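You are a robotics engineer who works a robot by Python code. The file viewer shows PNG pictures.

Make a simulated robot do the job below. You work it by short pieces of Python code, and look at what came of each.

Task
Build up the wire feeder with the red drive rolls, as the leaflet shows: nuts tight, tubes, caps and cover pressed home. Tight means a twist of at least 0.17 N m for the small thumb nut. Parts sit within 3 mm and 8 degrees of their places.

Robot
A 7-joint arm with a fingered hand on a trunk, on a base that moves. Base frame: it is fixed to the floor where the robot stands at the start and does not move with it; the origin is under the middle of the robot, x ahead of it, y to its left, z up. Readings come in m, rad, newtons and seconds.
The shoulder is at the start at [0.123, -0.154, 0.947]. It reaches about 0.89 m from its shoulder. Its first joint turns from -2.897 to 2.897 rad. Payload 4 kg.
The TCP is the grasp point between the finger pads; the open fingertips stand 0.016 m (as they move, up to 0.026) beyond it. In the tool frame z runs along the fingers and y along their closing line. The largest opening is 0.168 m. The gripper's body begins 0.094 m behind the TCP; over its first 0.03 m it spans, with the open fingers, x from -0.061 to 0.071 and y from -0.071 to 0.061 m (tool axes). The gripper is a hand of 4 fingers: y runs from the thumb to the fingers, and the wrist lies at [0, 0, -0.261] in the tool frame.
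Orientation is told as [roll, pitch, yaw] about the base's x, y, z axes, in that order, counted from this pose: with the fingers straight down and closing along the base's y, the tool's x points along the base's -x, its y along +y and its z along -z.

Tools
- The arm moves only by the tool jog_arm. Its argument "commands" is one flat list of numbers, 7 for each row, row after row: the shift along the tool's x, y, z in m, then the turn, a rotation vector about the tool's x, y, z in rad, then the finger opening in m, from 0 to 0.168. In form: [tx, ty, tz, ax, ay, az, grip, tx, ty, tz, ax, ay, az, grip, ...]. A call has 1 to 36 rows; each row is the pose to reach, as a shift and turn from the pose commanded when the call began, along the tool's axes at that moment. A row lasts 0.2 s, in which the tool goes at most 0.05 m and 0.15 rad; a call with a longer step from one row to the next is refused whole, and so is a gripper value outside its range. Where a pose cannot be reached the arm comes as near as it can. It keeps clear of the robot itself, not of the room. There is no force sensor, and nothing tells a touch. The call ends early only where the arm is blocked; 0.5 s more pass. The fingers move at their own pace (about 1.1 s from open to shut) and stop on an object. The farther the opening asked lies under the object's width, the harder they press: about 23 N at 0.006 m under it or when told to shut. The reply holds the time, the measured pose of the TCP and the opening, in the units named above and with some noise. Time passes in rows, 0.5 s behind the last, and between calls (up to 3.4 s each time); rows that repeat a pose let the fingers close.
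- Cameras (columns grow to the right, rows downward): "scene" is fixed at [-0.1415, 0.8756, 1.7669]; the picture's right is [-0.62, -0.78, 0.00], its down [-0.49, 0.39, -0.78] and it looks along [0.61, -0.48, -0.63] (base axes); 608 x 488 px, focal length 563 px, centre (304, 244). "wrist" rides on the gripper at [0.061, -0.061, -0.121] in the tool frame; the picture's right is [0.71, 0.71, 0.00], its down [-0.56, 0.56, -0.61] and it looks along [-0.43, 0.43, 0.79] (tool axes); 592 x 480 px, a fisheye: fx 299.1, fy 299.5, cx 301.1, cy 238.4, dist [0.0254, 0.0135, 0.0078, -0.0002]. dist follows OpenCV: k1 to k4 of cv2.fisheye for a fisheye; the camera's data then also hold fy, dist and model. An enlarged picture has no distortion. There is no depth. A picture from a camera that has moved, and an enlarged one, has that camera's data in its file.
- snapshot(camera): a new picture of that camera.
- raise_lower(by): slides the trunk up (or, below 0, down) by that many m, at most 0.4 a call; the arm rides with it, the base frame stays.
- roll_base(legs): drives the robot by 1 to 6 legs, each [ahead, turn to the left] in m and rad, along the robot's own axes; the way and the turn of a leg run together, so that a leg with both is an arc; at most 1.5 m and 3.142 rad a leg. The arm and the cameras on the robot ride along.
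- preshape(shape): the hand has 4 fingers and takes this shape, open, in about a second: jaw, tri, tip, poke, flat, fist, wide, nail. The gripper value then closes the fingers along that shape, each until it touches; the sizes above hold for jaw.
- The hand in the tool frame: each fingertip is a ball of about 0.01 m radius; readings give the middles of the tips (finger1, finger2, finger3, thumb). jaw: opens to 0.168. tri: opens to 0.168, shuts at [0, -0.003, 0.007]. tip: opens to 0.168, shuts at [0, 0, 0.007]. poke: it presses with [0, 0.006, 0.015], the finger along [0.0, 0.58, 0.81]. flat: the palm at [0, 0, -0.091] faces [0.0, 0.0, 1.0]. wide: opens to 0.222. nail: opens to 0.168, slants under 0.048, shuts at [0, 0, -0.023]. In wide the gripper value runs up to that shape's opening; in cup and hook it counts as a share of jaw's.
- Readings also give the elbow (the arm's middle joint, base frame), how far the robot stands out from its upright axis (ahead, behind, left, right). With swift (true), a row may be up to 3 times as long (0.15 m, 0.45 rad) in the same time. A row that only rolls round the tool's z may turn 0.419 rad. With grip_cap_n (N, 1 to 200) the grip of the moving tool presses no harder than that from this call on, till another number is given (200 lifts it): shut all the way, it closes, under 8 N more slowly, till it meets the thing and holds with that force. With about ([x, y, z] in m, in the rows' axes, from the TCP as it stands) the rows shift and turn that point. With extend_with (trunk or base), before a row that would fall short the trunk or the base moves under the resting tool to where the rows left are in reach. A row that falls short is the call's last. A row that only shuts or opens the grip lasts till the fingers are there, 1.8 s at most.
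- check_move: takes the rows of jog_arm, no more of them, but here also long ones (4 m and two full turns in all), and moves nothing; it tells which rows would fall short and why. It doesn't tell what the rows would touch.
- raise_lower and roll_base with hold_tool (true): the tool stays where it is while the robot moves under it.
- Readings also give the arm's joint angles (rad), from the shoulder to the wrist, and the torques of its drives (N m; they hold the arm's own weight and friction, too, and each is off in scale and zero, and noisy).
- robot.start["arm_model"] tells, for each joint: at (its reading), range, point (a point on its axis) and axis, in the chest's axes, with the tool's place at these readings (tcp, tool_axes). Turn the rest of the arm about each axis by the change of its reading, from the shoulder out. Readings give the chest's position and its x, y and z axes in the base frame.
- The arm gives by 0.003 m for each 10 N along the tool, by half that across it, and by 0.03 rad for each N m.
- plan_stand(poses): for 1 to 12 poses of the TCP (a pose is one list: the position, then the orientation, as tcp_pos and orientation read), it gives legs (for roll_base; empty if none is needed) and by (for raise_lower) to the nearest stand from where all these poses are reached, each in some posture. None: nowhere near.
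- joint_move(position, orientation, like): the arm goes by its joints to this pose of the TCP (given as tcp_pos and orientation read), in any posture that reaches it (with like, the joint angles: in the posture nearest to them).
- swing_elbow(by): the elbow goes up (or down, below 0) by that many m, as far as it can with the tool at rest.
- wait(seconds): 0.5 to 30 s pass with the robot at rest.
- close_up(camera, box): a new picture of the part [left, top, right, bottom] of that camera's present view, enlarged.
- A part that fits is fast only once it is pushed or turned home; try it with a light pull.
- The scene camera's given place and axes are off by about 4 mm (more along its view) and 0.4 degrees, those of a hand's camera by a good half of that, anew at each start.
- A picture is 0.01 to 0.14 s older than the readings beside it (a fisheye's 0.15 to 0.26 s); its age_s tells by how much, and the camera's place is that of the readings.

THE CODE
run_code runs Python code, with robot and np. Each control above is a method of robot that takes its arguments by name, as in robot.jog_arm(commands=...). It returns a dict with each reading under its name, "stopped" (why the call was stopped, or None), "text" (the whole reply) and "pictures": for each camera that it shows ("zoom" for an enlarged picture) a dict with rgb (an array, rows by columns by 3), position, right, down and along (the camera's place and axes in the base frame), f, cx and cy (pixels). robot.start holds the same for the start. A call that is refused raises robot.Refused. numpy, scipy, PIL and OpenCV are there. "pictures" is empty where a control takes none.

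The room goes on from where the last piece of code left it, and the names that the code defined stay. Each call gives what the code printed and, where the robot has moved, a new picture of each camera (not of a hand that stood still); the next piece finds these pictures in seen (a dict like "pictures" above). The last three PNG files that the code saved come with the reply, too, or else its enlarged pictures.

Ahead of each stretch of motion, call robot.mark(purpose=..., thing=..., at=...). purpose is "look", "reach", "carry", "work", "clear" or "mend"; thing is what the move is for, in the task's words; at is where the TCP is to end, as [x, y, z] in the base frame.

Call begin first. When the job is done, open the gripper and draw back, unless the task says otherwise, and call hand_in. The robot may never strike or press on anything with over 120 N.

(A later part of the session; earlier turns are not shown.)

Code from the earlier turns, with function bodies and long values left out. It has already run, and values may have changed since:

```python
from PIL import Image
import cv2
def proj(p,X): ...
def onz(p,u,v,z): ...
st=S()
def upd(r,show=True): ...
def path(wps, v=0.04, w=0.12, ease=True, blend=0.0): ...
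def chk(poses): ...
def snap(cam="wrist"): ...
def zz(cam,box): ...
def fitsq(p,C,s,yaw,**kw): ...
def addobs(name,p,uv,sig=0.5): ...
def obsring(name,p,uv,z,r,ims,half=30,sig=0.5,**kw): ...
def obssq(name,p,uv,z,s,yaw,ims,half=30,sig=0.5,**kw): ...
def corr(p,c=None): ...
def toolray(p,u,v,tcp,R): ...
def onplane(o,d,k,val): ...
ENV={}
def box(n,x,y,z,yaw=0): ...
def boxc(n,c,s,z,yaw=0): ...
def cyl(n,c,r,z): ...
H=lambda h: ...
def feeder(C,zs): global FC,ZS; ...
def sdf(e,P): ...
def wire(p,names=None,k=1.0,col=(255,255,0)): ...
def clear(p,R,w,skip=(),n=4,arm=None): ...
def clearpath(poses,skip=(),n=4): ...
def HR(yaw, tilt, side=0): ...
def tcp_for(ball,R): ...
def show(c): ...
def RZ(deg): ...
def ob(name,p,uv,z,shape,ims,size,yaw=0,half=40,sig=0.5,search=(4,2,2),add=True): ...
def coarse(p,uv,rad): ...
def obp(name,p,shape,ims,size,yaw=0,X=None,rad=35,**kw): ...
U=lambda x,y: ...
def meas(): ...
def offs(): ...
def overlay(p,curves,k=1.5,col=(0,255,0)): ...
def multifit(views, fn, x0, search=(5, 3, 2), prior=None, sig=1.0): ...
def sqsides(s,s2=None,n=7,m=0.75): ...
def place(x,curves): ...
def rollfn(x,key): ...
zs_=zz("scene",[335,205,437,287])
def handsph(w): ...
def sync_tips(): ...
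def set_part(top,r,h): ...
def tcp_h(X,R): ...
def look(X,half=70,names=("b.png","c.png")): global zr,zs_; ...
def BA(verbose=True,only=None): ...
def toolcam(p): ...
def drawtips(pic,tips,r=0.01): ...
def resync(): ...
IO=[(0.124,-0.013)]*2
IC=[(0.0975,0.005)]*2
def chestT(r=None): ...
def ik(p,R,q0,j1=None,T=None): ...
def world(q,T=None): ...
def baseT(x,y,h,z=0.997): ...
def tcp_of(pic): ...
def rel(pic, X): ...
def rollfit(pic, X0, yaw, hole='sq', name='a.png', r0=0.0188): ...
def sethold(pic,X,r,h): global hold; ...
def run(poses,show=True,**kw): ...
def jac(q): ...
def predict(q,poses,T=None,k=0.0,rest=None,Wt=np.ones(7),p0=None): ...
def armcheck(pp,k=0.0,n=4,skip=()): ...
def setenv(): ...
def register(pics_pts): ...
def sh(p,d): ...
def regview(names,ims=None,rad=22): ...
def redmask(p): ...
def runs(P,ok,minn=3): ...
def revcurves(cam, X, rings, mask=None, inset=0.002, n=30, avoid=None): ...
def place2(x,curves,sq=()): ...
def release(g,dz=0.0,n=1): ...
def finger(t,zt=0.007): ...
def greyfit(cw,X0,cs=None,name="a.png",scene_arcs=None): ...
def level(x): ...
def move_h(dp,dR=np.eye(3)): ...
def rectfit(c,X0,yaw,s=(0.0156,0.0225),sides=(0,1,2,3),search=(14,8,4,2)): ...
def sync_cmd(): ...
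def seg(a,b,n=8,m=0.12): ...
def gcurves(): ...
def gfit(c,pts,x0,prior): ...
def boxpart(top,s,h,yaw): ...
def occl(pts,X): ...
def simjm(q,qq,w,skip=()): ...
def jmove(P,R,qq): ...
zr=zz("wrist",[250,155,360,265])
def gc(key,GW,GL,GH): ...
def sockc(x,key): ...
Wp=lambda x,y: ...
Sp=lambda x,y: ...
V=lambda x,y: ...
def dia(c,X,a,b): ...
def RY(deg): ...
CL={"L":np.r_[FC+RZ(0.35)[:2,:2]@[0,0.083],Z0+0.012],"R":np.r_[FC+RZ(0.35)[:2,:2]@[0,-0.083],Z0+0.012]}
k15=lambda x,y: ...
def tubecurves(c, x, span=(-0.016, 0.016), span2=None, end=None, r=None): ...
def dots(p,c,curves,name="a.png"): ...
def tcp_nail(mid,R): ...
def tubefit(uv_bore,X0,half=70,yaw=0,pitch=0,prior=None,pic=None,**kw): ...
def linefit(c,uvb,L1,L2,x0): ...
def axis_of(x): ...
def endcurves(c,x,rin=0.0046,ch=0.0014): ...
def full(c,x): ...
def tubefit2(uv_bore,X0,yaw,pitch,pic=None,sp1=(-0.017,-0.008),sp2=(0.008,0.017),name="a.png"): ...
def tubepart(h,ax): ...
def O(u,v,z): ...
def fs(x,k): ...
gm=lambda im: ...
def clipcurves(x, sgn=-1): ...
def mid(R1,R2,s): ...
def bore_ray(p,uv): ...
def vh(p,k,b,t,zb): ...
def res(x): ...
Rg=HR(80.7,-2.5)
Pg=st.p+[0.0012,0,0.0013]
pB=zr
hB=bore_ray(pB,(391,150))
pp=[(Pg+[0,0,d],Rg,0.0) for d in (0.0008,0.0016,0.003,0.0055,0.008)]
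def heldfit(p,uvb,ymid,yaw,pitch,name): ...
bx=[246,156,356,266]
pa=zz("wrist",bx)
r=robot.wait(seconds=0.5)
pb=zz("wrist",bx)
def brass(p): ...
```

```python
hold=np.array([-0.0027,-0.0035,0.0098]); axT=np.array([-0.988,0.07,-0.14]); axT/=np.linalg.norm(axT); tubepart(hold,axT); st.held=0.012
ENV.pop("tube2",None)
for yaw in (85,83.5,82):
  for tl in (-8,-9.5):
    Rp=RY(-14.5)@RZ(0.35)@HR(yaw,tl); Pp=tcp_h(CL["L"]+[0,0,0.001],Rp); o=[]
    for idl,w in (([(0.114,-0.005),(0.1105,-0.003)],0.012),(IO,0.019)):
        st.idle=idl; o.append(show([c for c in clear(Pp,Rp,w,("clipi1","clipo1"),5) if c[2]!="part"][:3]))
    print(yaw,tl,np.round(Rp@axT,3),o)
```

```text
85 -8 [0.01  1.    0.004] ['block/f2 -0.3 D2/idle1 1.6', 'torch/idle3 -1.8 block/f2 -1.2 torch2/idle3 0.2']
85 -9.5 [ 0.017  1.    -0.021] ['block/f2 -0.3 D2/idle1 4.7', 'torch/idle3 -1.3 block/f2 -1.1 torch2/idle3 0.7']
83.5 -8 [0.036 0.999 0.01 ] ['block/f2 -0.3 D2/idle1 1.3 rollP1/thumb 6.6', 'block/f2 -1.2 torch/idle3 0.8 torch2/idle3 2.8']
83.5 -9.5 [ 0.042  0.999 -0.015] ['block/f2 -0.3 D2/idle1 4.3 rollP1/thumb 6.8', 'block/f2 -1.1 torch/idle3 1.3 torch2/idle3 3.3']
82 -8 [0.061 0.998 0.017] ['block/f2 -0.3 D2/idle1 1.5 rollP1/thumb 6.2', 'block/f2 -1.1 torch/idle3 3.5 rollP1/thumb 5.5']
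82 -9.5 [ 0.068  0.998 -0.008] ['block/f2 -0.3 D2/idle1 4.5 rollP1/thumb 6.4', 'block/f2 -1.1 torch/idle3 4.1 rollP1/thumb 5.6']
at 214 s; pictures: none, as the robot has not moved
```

```python
st.idle=[(0.114,-0.005),(0.1105,-0.003)]
Rp=RY(-14.5)@RZ(0.35)@HR(83.5,-9.5); Ph=tcp_h(CL["L"]+[0,0,0.012],Rp); Ra=st.R.copy()
R1=mid(Ra,Rp,0.2);R2=mid(Ra,Rp,0.75)
wps=[(st.p+[0.002,0.006,0.035],Ra,0,0.018),(tcp_h([0.625,-0.11,0.925],R1),R1,0,0.033),(tcp_h([0.69,0.07,0.935],R2),R2,0,0.038),(tcp_h(CL["L"]+[-0.004,-0.004,0.045],Rp),Rp,0,0.03),(Ph,Rp,0,0.015)]
pp=path(wps,w=0.1,blend=0.9); print(len(pp),[np.round(p,3).tolist() for p,R,g in pp])
print(show(clearpath(pp,n=7))); qs=armcheck(pp)
if chk(pp):
    robot.mark(purpose="carry",thing="second brass tube",at=[float(v) for v in Ph])
    run(pp); look(CL["L"]+[0,0,0.006],70)
```

```text
16 [[0.602, -0.192, 0.861], [0.604, -0.187, 0.878], [0.607, -0.173, 0.895], [0.613, -0.148, 0.912], [0.619, -0.12, 0.927], [0.629, -0.089, 0.935], [0.641, -0.055, 0.938], [0.653, -0.02, 0.94], [0.665, 0.015, 0.941], [0.678, 0.049, 0.943], [0.69, 0.079, 0.939], [0.703, 0.105, 0.931], [0.713, 0.125, 0.921], [0.719, 0.135, 0.908], [0.721, 0.137, 0.894], [0.722, 0.138, 0.887]]
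clipo1/part 5.2 clipi1/part 5.7 rollD1/part 6.9 rollP1/part 7.7 block/f2 10.7 torch/idle3 11.4 tray2/part 13.0
end q [1.26 0.73 0.17 1.93 0.07 0.76 2.78] j5 at [0.6057 0.2129 1.1749] clipo1/part 5.2 clipi1/part 5.7 rollD1/part 6.9 rollP1/part 7.7
16 rows: every row is in reach
fingertips at the last pose, as now bent (base frame): [[0.704, 0.026, 0.908], [0.714, 0.139, 0.878], [0.737, 0.248, 0.875], [0.74, 0.136, 0.885]]
stopped None | tcp [0.7213 0.1391 0.8873] rpy [-0.253, 0.132, 1.426] w 0.0088 | err mm [-0.7  0.8  0.4] rot [0.002 0.001 0.001]
  q [1.253, 0.737, 0.171, 1.925, 0.073, 0.763, 2.78] tau [0.15, 0.06, -10.83, -7.31, 0.05, -0.66, -0.02] elbow [0.4235, 0.2965, 1.2506] chest [0.1911, 0.2202, 0.999]
  tips [[0.1158, -0.0002, -0.0064], [0.0009, 0.0112, 0.0073], [-0.1105, 0.0005, -0.003], [0.0004, -0.0167, 0.0063]]
at 217 s; pictures: scene, wrist, b.png, c.png
```

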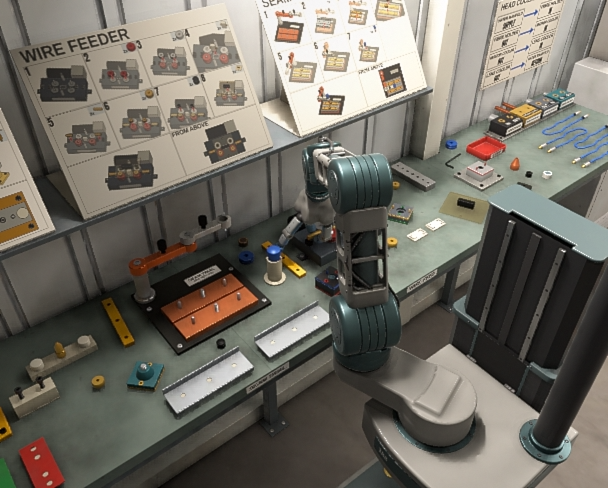

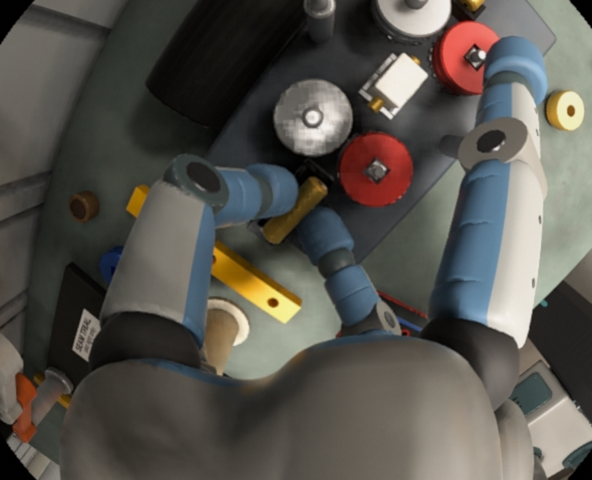

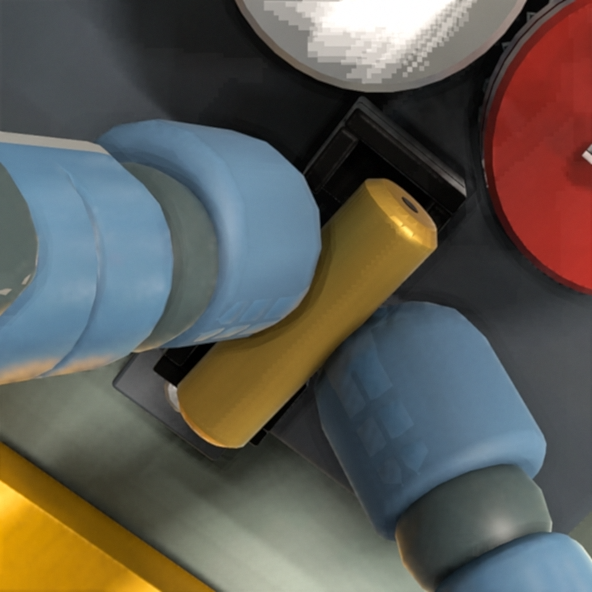

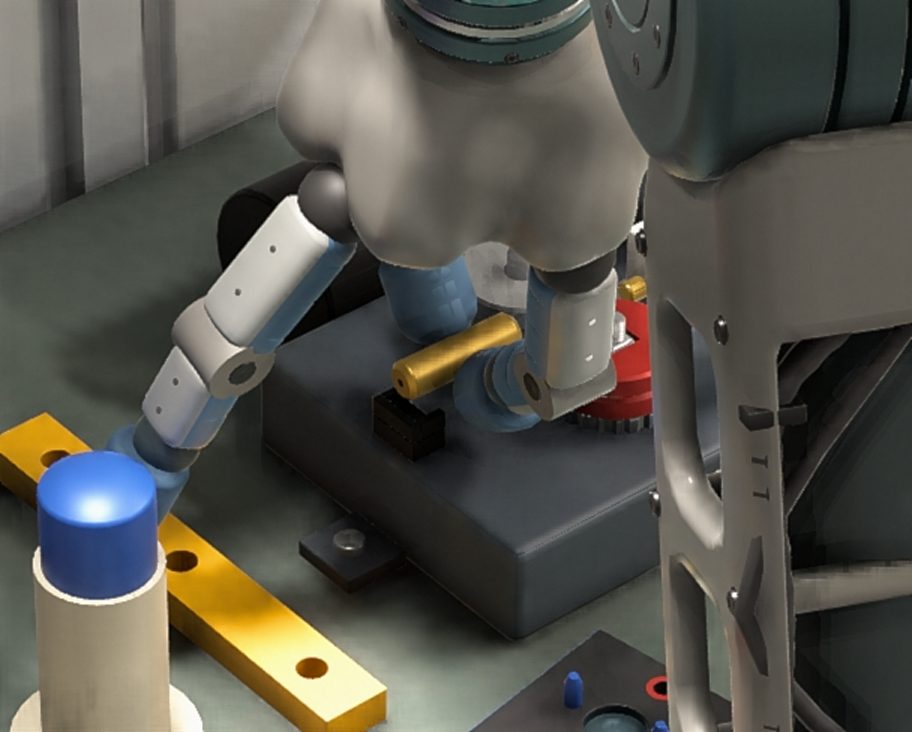

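```python
pw=zr; cw=corr(pw); ps=zs_; cs=corr(ps)
d=regview(["P1","D1","PB"]); cw_=sh(cw,d)
x0=np.r_[st.p+st.R@hold,-0.04,-0.015]
B1=np.ravel(onz(cw_,411,205,x0[2])); B2=np.ravel(onz(cs,400/1.5,382/1.5,x0[2])); print(B1,B2,x0)
x0[:3]=(B1+B2)/2
def fs(x,k):
    if k==0: return tubecurves(cw_,x,span=(-0.017,-0.011))+[tubecurves(cw_,x,span=(0.008,0.017))[1],tubecurves(cw_,x,span=(0.014,0.018))[0],full(cw_,x)[-1]]
    return tubecurves(cs,x,span=(-0.016,0.017),span2=(0.006,0.017))
xs,er=multifit([(cw_,0,1.0),(cs,1,1.0)],fs,x0,search=(8,4,3,2),prior=[0,0,10,1,1]); print(xs,er, xs[:3]-0.02*axis_of(xs), xs[:3]+0.02*axis_of(xs))
dots(ps,cs,fs(xs,1),"a.png"); dots(pw,cw_,fs(xs,0),"c.png")
pc=zz("wrist",[290,152,340,202]); cc=sh(corr(pc),d)
g=(np.clip((pc["rgb"]/255.0)**0.45*1.6,0,1)*255).astype(np.uint8)
Image.fromarray(cv2.resize(g,None,fx=1.5,fy=1.5,interpolation=cv2.INTER_CUBIC)).save("b.png")
```

```text
shift mm [-0.38  1.18  2.18] res px [4.6, 3.7, 1.2]
[0.7251 0.12   0.878 ] [0.7267 0.1609 0.878 ] [ 0.728  0.139  0.878 -0.04  -0.015]
[ 0.7264  0.1404  0.8778 -0.0536 -0.0302] 0.3382108334030704 [0.7254 0.1205 0.8784] [0.7275 0.1604 0.8772]
at 217 s; pictures: a.png, c.png, b.png
```

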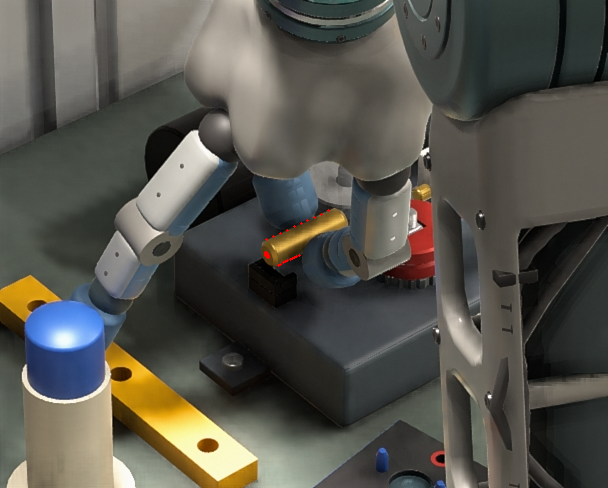

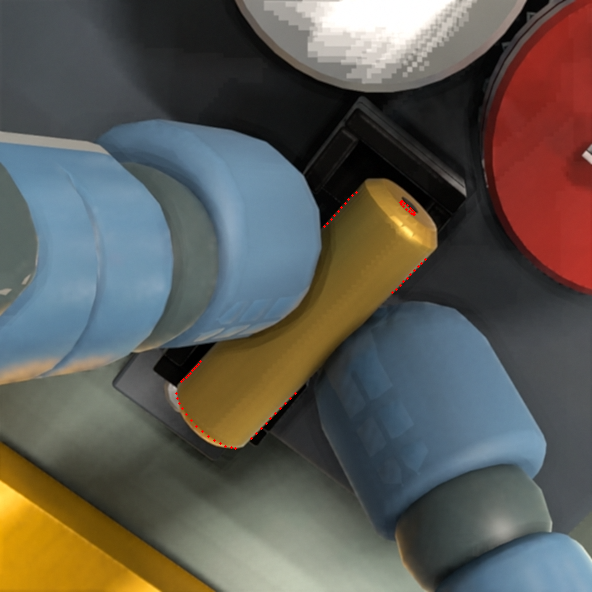

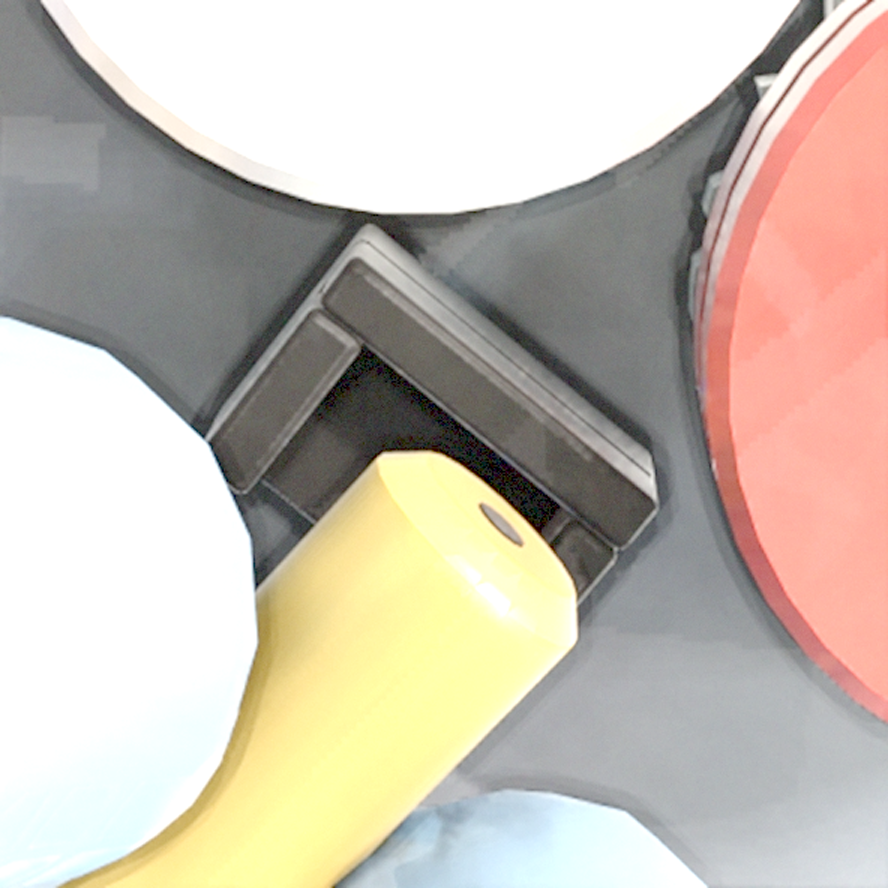

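```python
c_=cc
a=O(362,347,0.866); b=O(572,517,0.866); print(a,b,(a+b)/2, O(365,225,0.854),O(655,458,0.854),O(357,258,0.866))
m=(a+b)/2; tgt=np.array([m[0]-0.0001,m[1]+0.0206,0.866]); print(tgt, tgt-xs[:3])
# outer clip in the scene picture
Image.fromarray(cv2.resize(gm(ps["rgb"][225:325,225:325]),None,fx=8,fy=8,interpolation=cv2.INTER_CUBIC)).save("a.png")
print(proj(cs,np.array([[tgt[0]+0.0096,tgt[1]+0.0236,0.866],[tgt[0]-0.0096,tgt[1]+0.0236,0.866],[tgt[0]-0.0096,tgt[1]+0.0236,0.854],[tgt[0]-0.0096,tgt[1]+0.0116,0.866]]))*8-225*8+3.5)
```

```text
[0.7344 0.1198 0.866 ] [0.7214 0.1196 0.866 ] [0.7279 0.1197 0.866 ] [0.7374 0.1169 0.854 ] [0.7185 0.1164 0.854 ] [0.7372 0.1167 0.866 ]
[0.7278 0.1403 0.866 ] [ 0.0014 -0.0001 -0.0118]
[[166.8261 340.0314]
 [390.6166 515.2134]
 [388.5266 688.7526]
 [564.1067 428.3254]]
at 217 s; pictures: a.png
```

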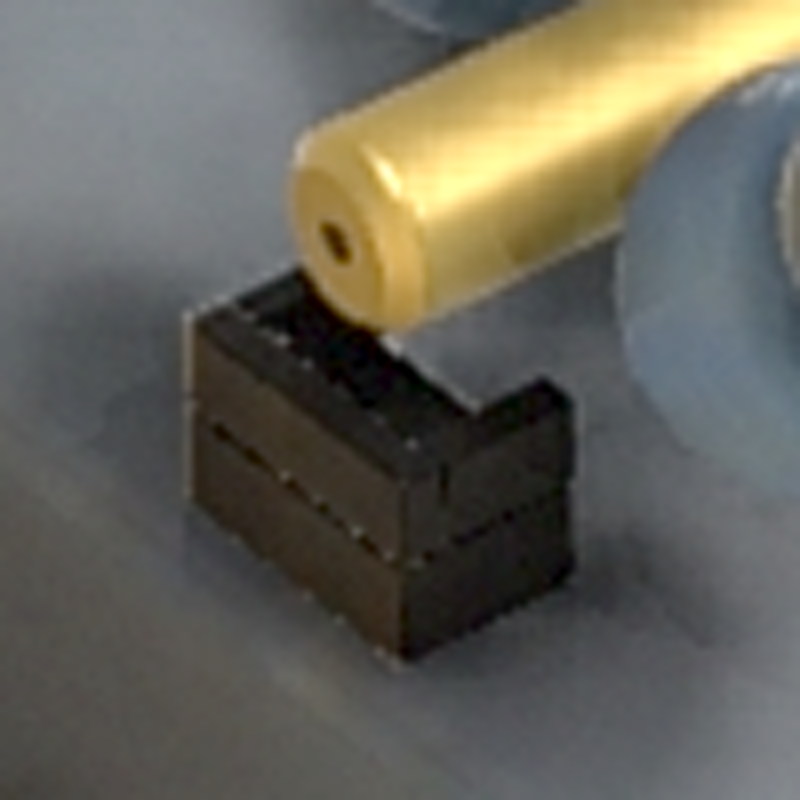

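```python
cs=dict(corr(ps)); cs["cx"]=cs["cx"]+1.9; cs["cy"]=cs["cy"]-3.3
B2=np.ravel(onz(cs,400/1.5,382/1.5,0.876)); x0=xs.copy(); x0[:3]+=[0.0001,0.0003,-0.0017]
xs,er=multifit([(cw_,0,1.0),(cs,1,1.0)],fs,x0,search=(6,4,3,2),prior=[0,0,10,1,1]); print(xs,er, xs[:3]-0.02*axis_of(xs), xs[:3]+0.02*axis_of(xs)); print(tgt-xs[:3])
print("in tool",tcp_of(pw)[1].T@(xs[:3]-d-tcp_of(pw)[0]))
dots(ps,cs,fs(xs,1),"a.png")
```

```text
[ 0.7263  0.141   0.8765 -0.061  -0.0352] 0.3913961249887454 [0.7251 0.1211 0.8772] [0.7276 0.161  0.8758]
[ 0.0014 -0.0007 -0.0105]
in tool [-0.0041 -0.0019  0.0125]
at 217 s; pictures: a.png
```

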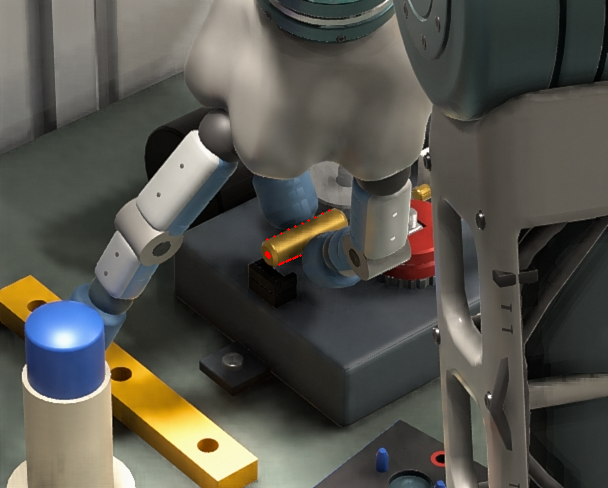

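```python
X=st.p+st.R@hold; Rp2=RZ(0.8)@st.R
Xe=X+[0.0014,-0.0004,-0.0114]
pp=[(tcp_h(Xe+[0,0,dz],Rp2),Rp2,0) for dz in (0.0095,0.0055,0.002,0)]
print(show([c for c in clearpath(pp,("clipi1","clipo1"),5)]))
robot.mark(purpose="carry",thing="second brass tube",at=[float(v) for v in pp[-1][0]])
run(pp)
look(CL["L"],70)
```

```text
block/f2 -0.7 D2/idle1 3.5 rollP1/part 6.1 rollD1/part 6.8 gP1/part 8.6
stopped None | tcp [0.7236 0.1398 0.8774] rpy [-0.253, 0.134, 1.436] w 0.0087 | err mm [0.2 1.9 1.9] rot [-0.     0.001 -0.003]
  q [1.253, 0.738, 0.195, 1.936, 0.066, 0.73, 2.777] tau [0.35, -0.09, -10.47, -6.96, 0.05, -0.64, -0.02] elbow [0.4259, 0.2953, 1.2466] chest [0.1911, 0.2202, 0.9991]
  tips [[0.1158, -0.0002, -0.0064], [0.0009, 0.0112, 0.0073], [-0.1105, 0.0005, -0.003], [-0.0006, -0.0152, 0.0061]]
at 219 s; pictures: scene, wrist, b.png, c.png
```

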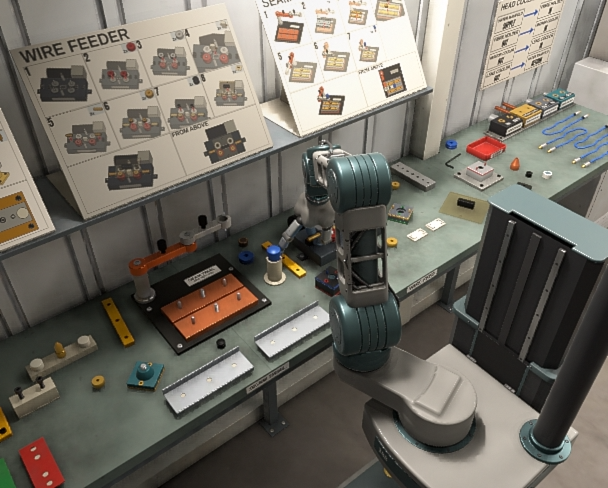

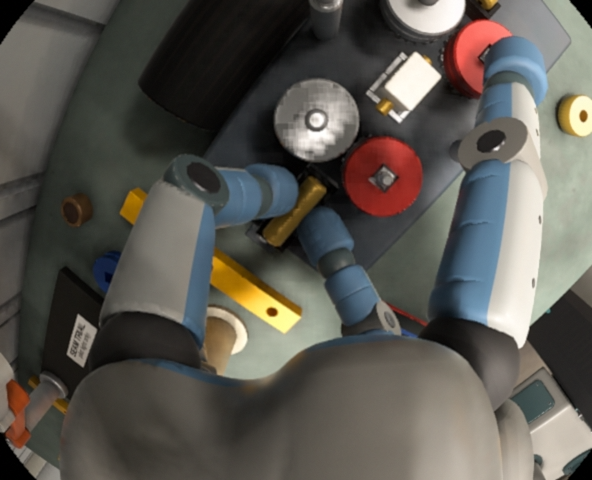

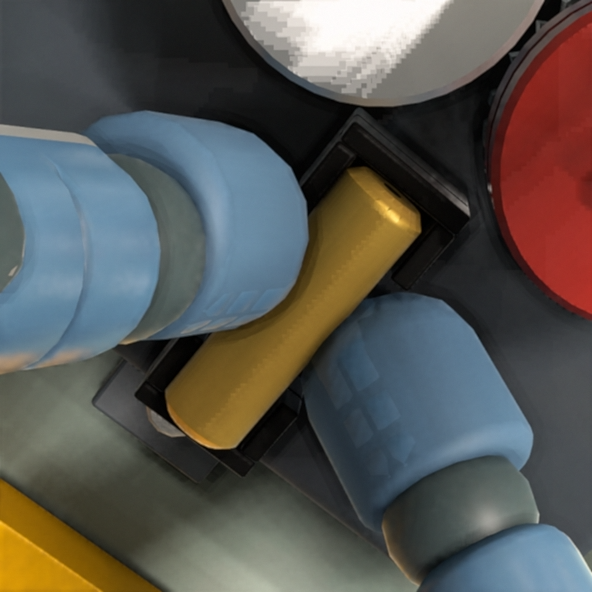

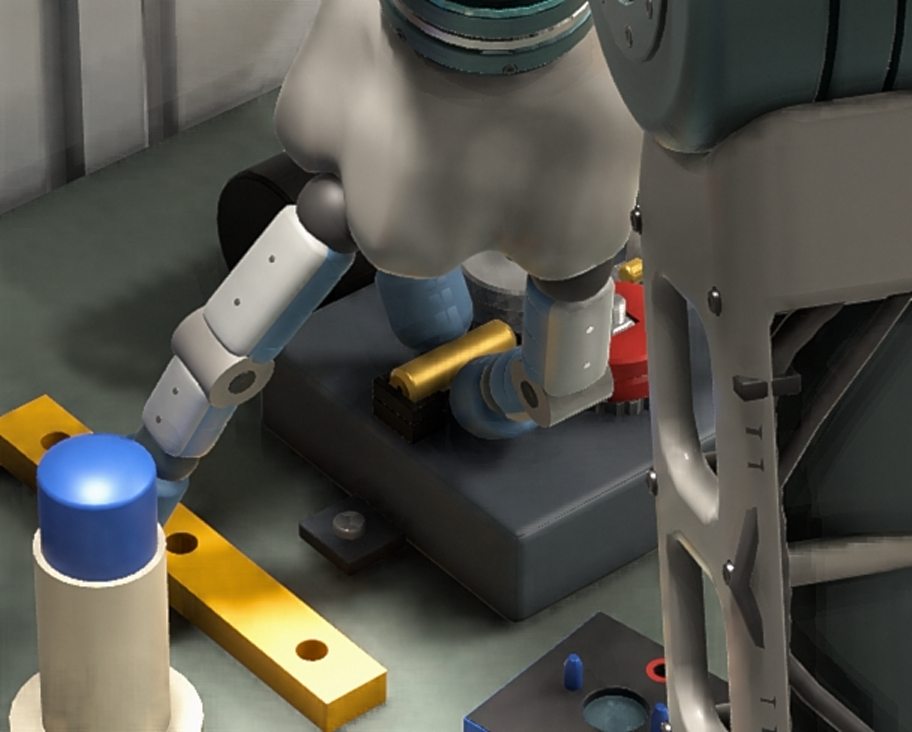

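```python
XL=np.array([0.7280,0.1388,0.866]); st.part=None; st.held=0
Rq=RY(-14.5)@RZ(0.35)@HR(82.5,-10.5)
Pc=XL-Rq[:,2]*0.019; Pu=XL-Rq[:,2]*0.025
st.idle=IC; print(show(clear(Pc,Rq,0.002,(),6)))
st.idle=IO; P=st.p+[0,0,0.0012]; Rm=mid(st.R,Rq,0.6); print(show(clear(P,Rm,0.019,(),4)),"|",show(clear(Pu,Rq,0.019,(),4)))
Pd=Pc+[0,0,-0.011]
robot.mark(purpose="clear",thing="second brass tube",at=[float(v) for v in Pu])
run([(P,st.R,0.0),(P,st.R,0.019),((P*0.6+Pu*0.4),Rm,0.019),(Pu,Rq,0.019)],show=False)
look(XL,70); pre_Lw=zr
robot.mark(purpose="work",thing="second brass tube",at=[float(v) for v in Pc])
pp=[(Pu,Rq,0.0),(Pc+[0,0,0.001],Rq,0.0),(Pc+[0,0,-0.004],Rq,0.0),(Pc+[0,0,-0.008],Rq,0.0),(Pd,Rq,0.0)]
Image.fromarray(pre_Lw["rgb"]).save("a.png")
run(pp,grip_cap_n=18)
look(XL,70)
```

```text
clipo1/f2 2.3 guide/idle1 5.9 clipi1/f2 6.4 postF/idle1 9.0 block/f2 9.2 pinF/idle1 10.9
block/f2 -0.3 clipi1/thumb 1.6 torch/idle3 3.6 rollP1/thumb 5.6 | torch2/idle3 3.3 torch/idle3 4.4 clipo1/f2 9.3 block/f2 13.0
stopped None | tcp [0.7248 0.1428 0.885 ] rpy [-0.269, 0.154, 1.406] w 0.0001 | err mm [ 1.1  0.6 11.8] rot [-0.01  -0.014  0.004]
  q [1.227, 0.735, 0.185, 1.925, 0.11, 0.733, 2.8] tau [1.56, 0.38, 0.45, 1.01, 0.29, 1.0, 0.04] elbow [0.4255, 0.3019, 1.2507] chest [0.1875, 0.2217, 0.9973]
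  tips [[0.1133, 0.0003, -0.0036], [0.0001, 0.0084, 0.0062], [-0.115, -0.0006, -0.0047], [0.0, -0.0054, 0.0053]]
at 222 s; pictures: scene, wrist, a.png, b.png, c.png
```

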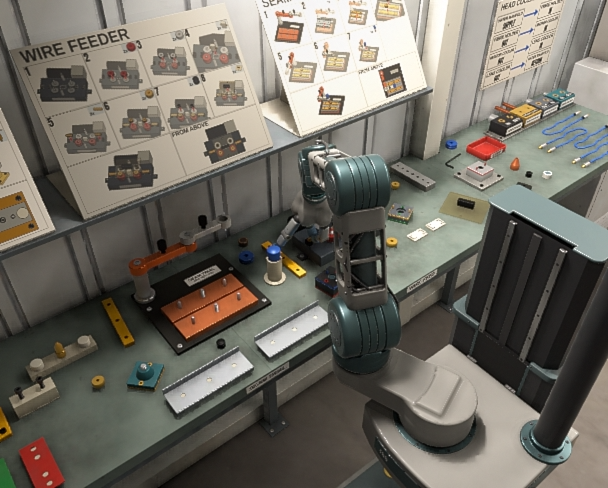

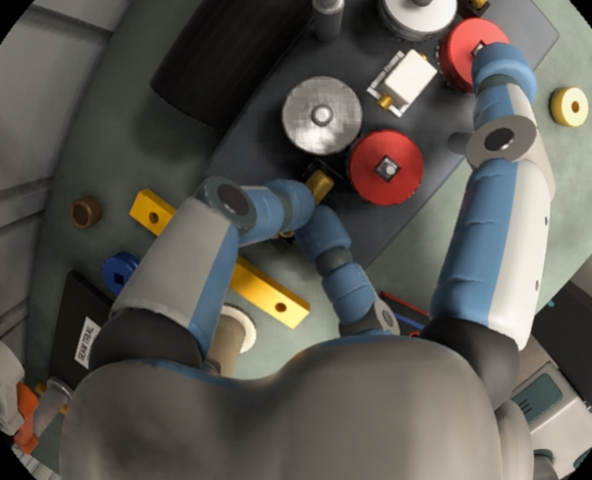

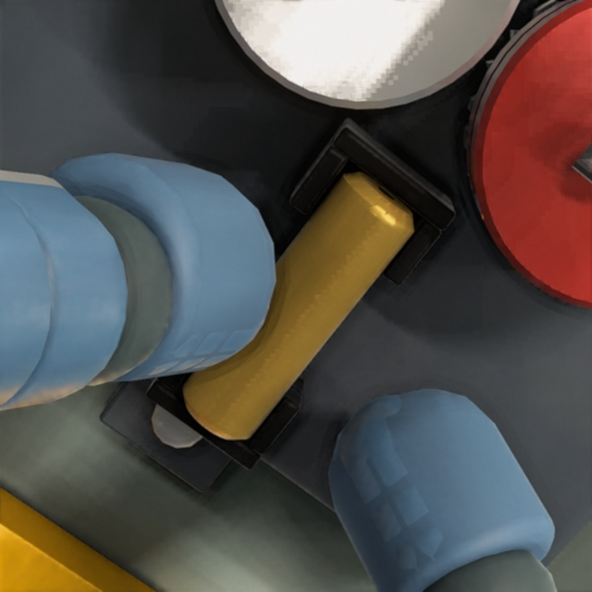

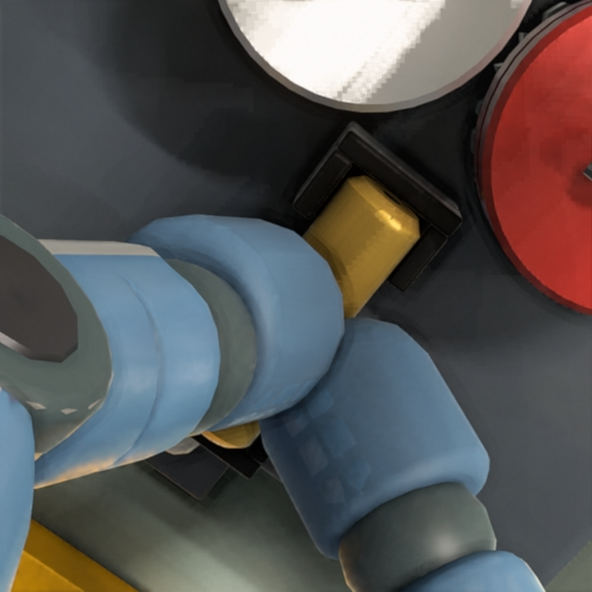

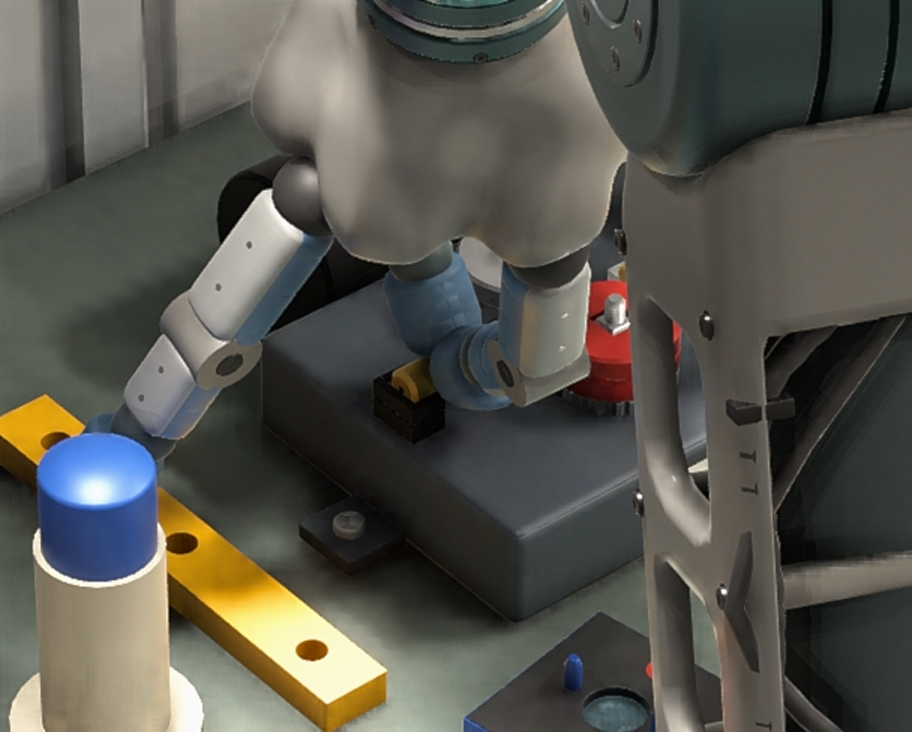

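```python
pp=[(Pc+[0,0,-0.004],Rq,0.0),(Pc+[0,-0.001,0.003],Rq,0.004),(Pu+[0,-0.003,0.002],Rq,0.022)]
robot.mark(purpose="clear",thing="second brass tube",at=[float(v) for v in pp[-1][0]])
run(pp)
look(XL,70)
cw=corr(snap()); u,v=proj(cw,XL+[0,-0.018,0])[0]
pz=zz("wrist",[round(u-25),round(v-25),round(u+25),round(v+25)]); u,v=proj(cw,XL+[0,0.018,0])[0]
pz2=zz("wrist",[round(u-25),round(v-25),round(u+25),round(v+25)])
g2=lambda im:(np.clip((im/255.0)**0.45*1.4,0,1)*255).astype(np.uint8)
Image.fromarray(np.hstack([g2(pz["rgb"]),g2(pz2["rgb"])])).save("a.png")
box("tubeL",(0.722,0.734),(0.119,0.159),(0.86,0.872))
```

```text
stopped None | tcp [0.7233 0.139  0.8909] rpy [-0.25, 0.149, 1.405] w 0.0205 | err mm [ 0.9 -1.3 -1. ] rot [-0.002  0.004  0.   ]
  q [1.232, 0.735, 0.175, 1.904, 0.112, 0.778, 2.791] tau [0.44, -0.55, -10.13, -7.8, 0.26, -0.41, 0.0] elbow [0.4237, 0.3007, 1.2485] chest [0.1903, 0.2208, 0.9968]
  tips [[0.1246, 0.0004, -0.0125], [0.0001, 0.02, 0.0067], [-0.1229, -0.0003, -0.0123], [-0.0005, -0.0202, 0.0062]]
at 224 s; pictures: scene, wrist, b.png, c.png, a.png
```

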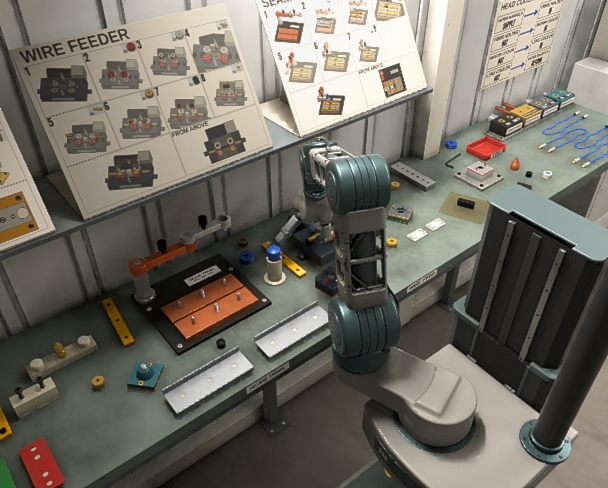

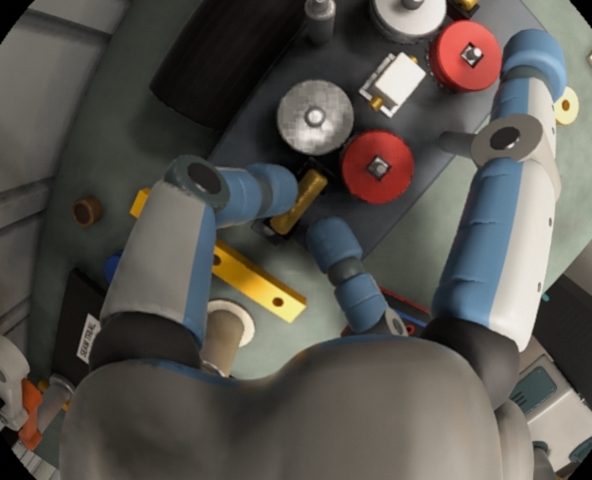

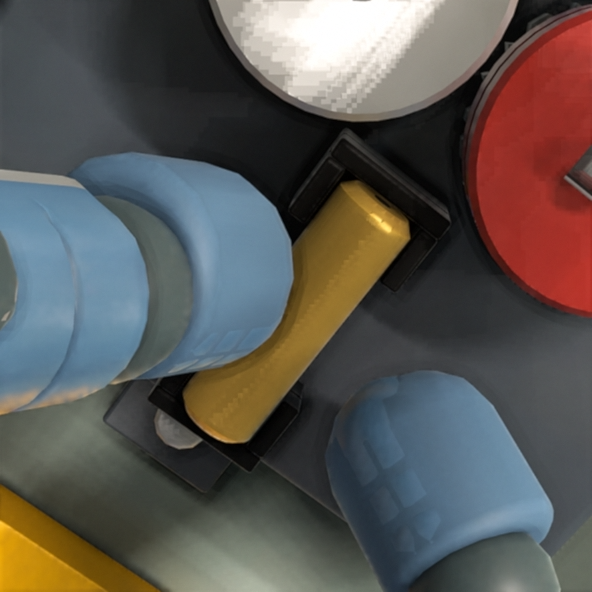

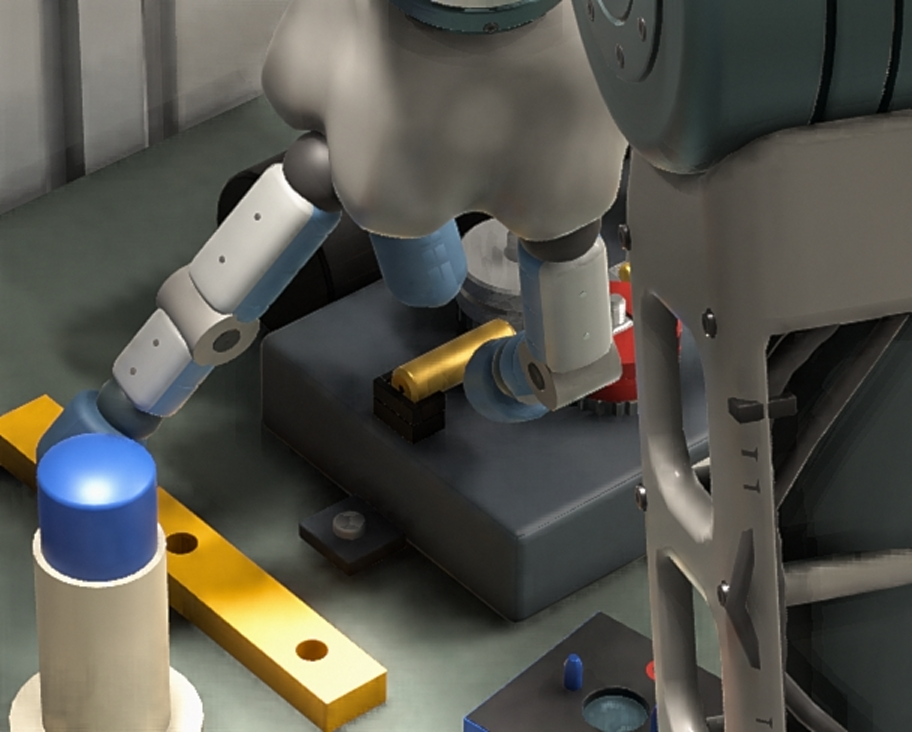

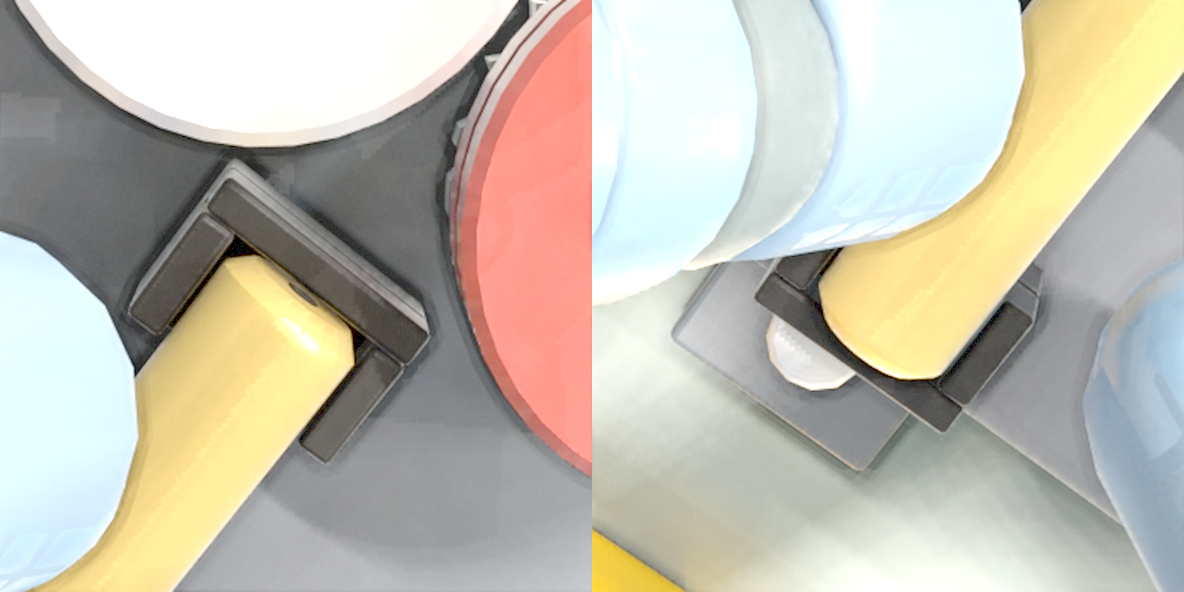

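```python
def pocket(x):
    # x: centre x,y, yaw, half length outer, half width outer
    out=[];Rz=RZ(np.degrees(x[2]))
    for s in (1,-1):
        out.append(np.c_[np.linspace(-0.008,0.008,12),np.full(12,s*x[3]),np.zeros(12)])
    out.append(np.c_[np.full(6,-x[4]),np.linspace(-0.020,-0.013,6),np.zeros(6)])
    out.append(np.c_[np.full(6,-x[4]),np.linspace(0.014,0.021,6),np.zeros(6)])
    return [P@Rz.T+[x[0],x[1],0.866] for P in out]
for nm,p in (("before",pre_Lw),("after",zr)):
    c=corr(p); pv,Rv=tcp_of(p); q=dict(c); q["rgb"]=g2(p["rgb"])
    print(nm,pv)
    if nm=="before": pts=dict(i1=(345,157),i2=(432,228),o2=(251,469),o1=(147,394),b=(388,195))
    else: pts=dict(i1=(343,166),i2=(427,234),o2=(251,472),o1=(148,398),b=(384,201))
    Image.fromarray(cv2.resize(g2(p["rgb"][110:300,280:470]),None,fx=4,fy=4,interpolation=cv2.INTER_CUBIC)).save("a.png" if nm=="before" else "b.png")
```

```text
before [0.7223 0.1434 0.8886]
after [0.7224 0.1411 0.8909]
at 224 s; pictures: a.png, b.png
```

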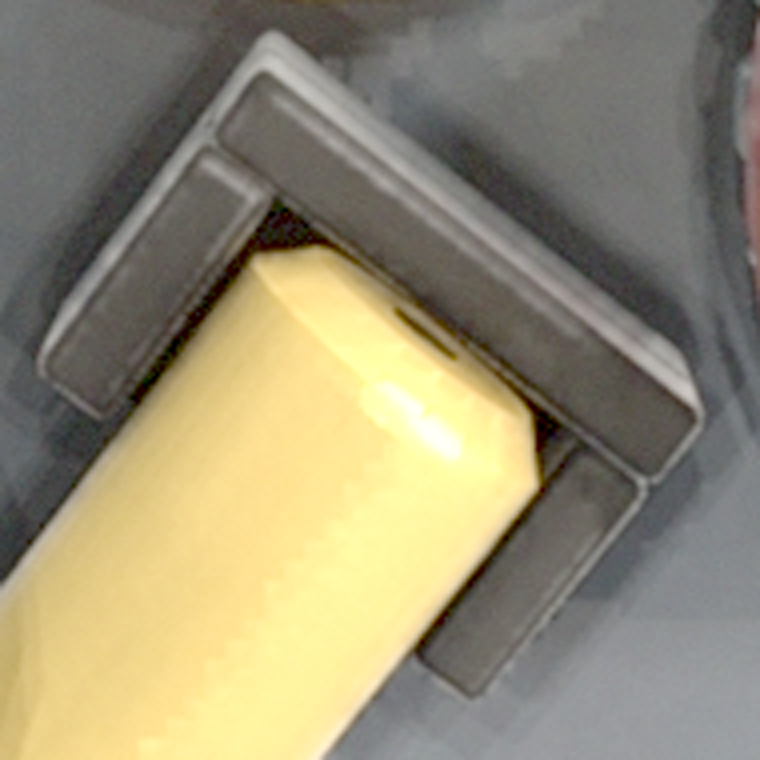

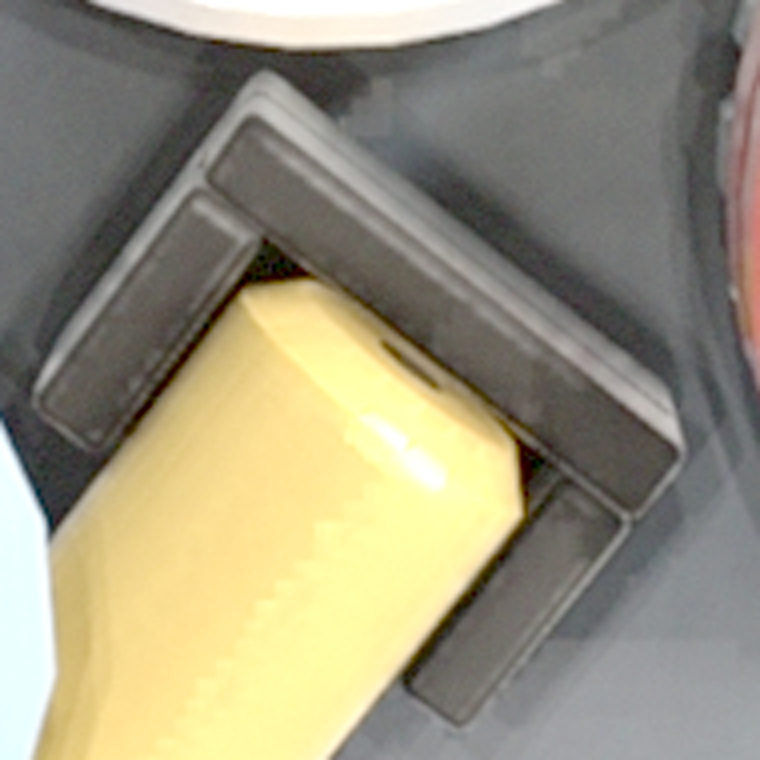

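```python
Rt=RY(-14.5)@RZ(0.35)@HR(83,-9.5); Pt=XL-Rt[:,2]*0.0100
st.idle=IO; print(show(clear(Pt,Rt,0.018,("tubeL",),5)))
refL=zs_
robot.mark(purpose="work",thing="second brass tube",at=[float(v) for v in Pt])
pp=[((st.p+Pt)/2+[0,0,0.001],Rt,0.018),(Pt+[0,0,0.001],Rt,0.017),(Pt,Rt,0.017),(Pt,Rt,0.017)]+[(Pt,Rt,0.0)]*4+[(Pt+[0,0,d_],Rt,0.0) for d_ in (0.0015,0.003,0.0042)]
run(pp,grip_cap_n=3)
look(XL,70)
a=refL["rgb"][195:305,235:365]; b=zs_["rgb"][195:305,235:365]
Image.fromarray(cv2.resize(gm(np.hstack([a,b])),None,fx=4.5,fy=4.5,interpolation=cv2.INTER_CUBIC)).save("a.png")
```

```text
block/f2 -1.3 clipi1/thumb 3.4 clipo1/f2 3.7 torch/idle3 4.3 torch2/idle3 6.3
stopped None | tcp [0.7264 0.1406 0.8778] rpy [-0.25, 0.131, 1.419] w 0.0075 | err mm [ 0.7  0.2 -2. ] rot [0.001 0.003 0.002]
  q [1.241, 0.74, 0.206, 1.913, 0.077, 0.747, 2.794] tau [0.72, -0.56, -11.49, -8.03, 0.19, -0.38, -0.03] elbow [0.4314, 0.295, 1.2474] chest [0.1904, 0.2208, 0.9969]
  tips [[0.1115, -0.0004, -0.0027], [-0.0004, 0.0138, 0.0063], [-0.1112, 0.0003, -0.0036], [-0.0002, -0.0128, 0.0074]]
at 226 s; pictures: scene, wrist, b.png, c.png, a.png
```

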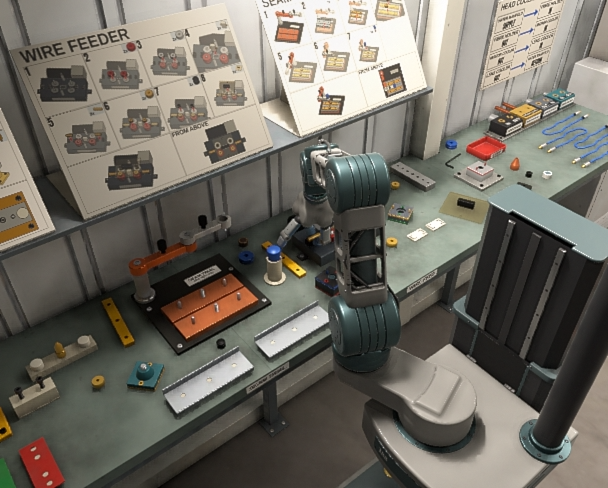

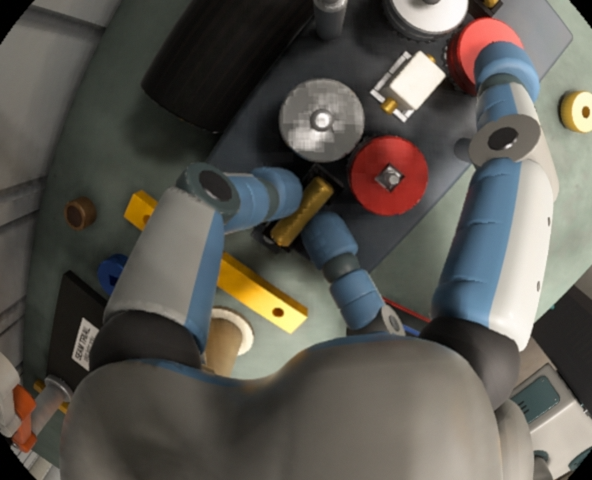

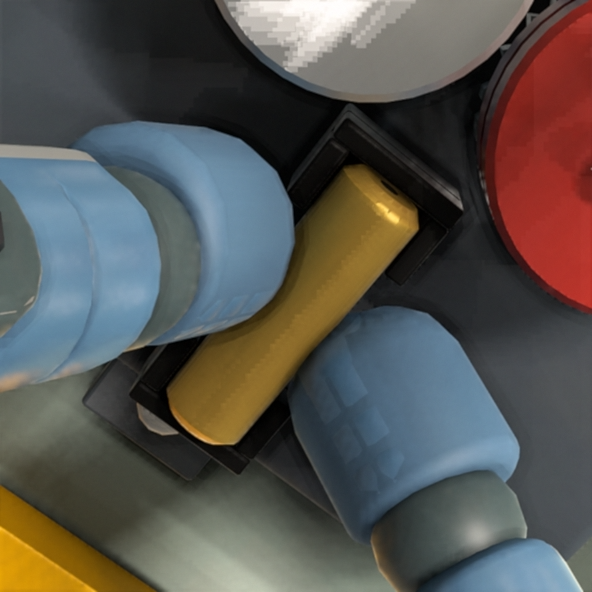

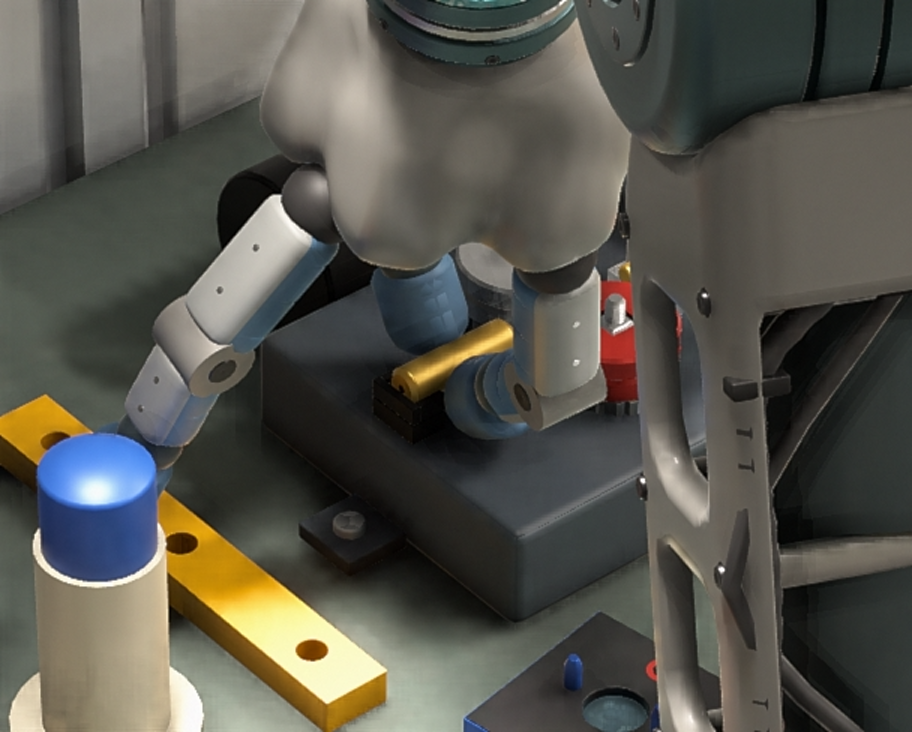

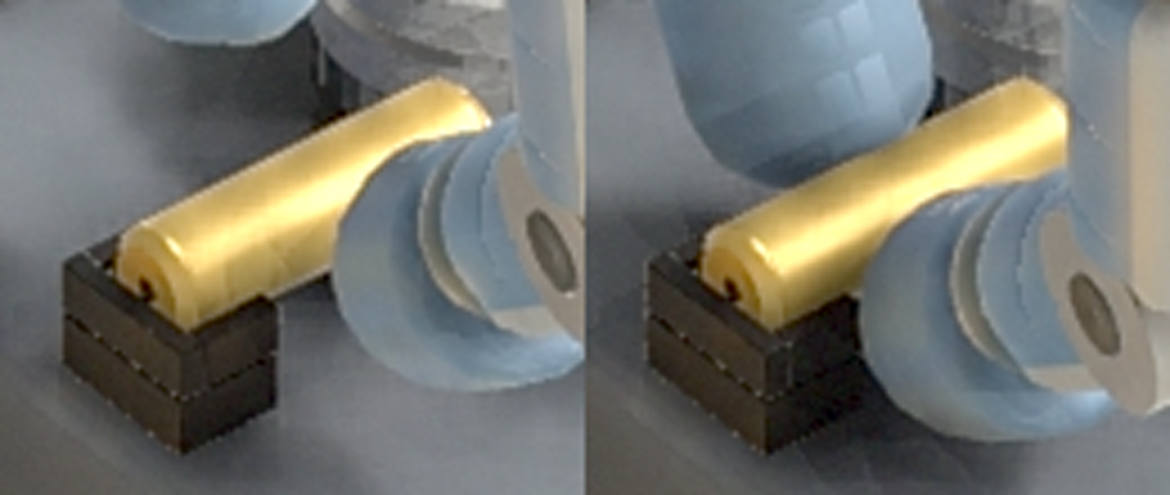

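```python
run([(Pt+[0,0,d_],Rt,0.0) for d_ in (0.0058,0.0074)])
look(XL,70)
b=zs_["rgb"][195:305,235:365]
Image.fromarray(cv2.resize(gm(np.hstack([a,b])),None,fx=4.5,fy=4.5,interpolation=cv2.INTER_CUBIC)).save("a.png")
```

```text
stopped None | tcp [0.7265 0.1408 0.8824] rpy [-0.25, 0.131, 1.419] w 0.0071 | err mm [ 0.8  0.4 -0.6] rot [0.001 0.003 0.002]
  q [1.241, 0.742, 0.197, 1.908, 0.079, 0.759, 2.793] tau [0.88, -0.64, -10.23, -7.75, 0.13, -0.54, -0.04] elbow [0.4287, 0.2936, 1.2468] chest [0.1902, 0.2209, 0.9969]
  tips [[0.1115, -0.0004, -0.0027], [0.0, 0.0126, 0.0059], [-0.1112, 0.0003, -0.0036], [0.0004, -0.0115, 0.0058]]
at 227 s; pictures: scene, wrist, b.png, c.png, a.png
```

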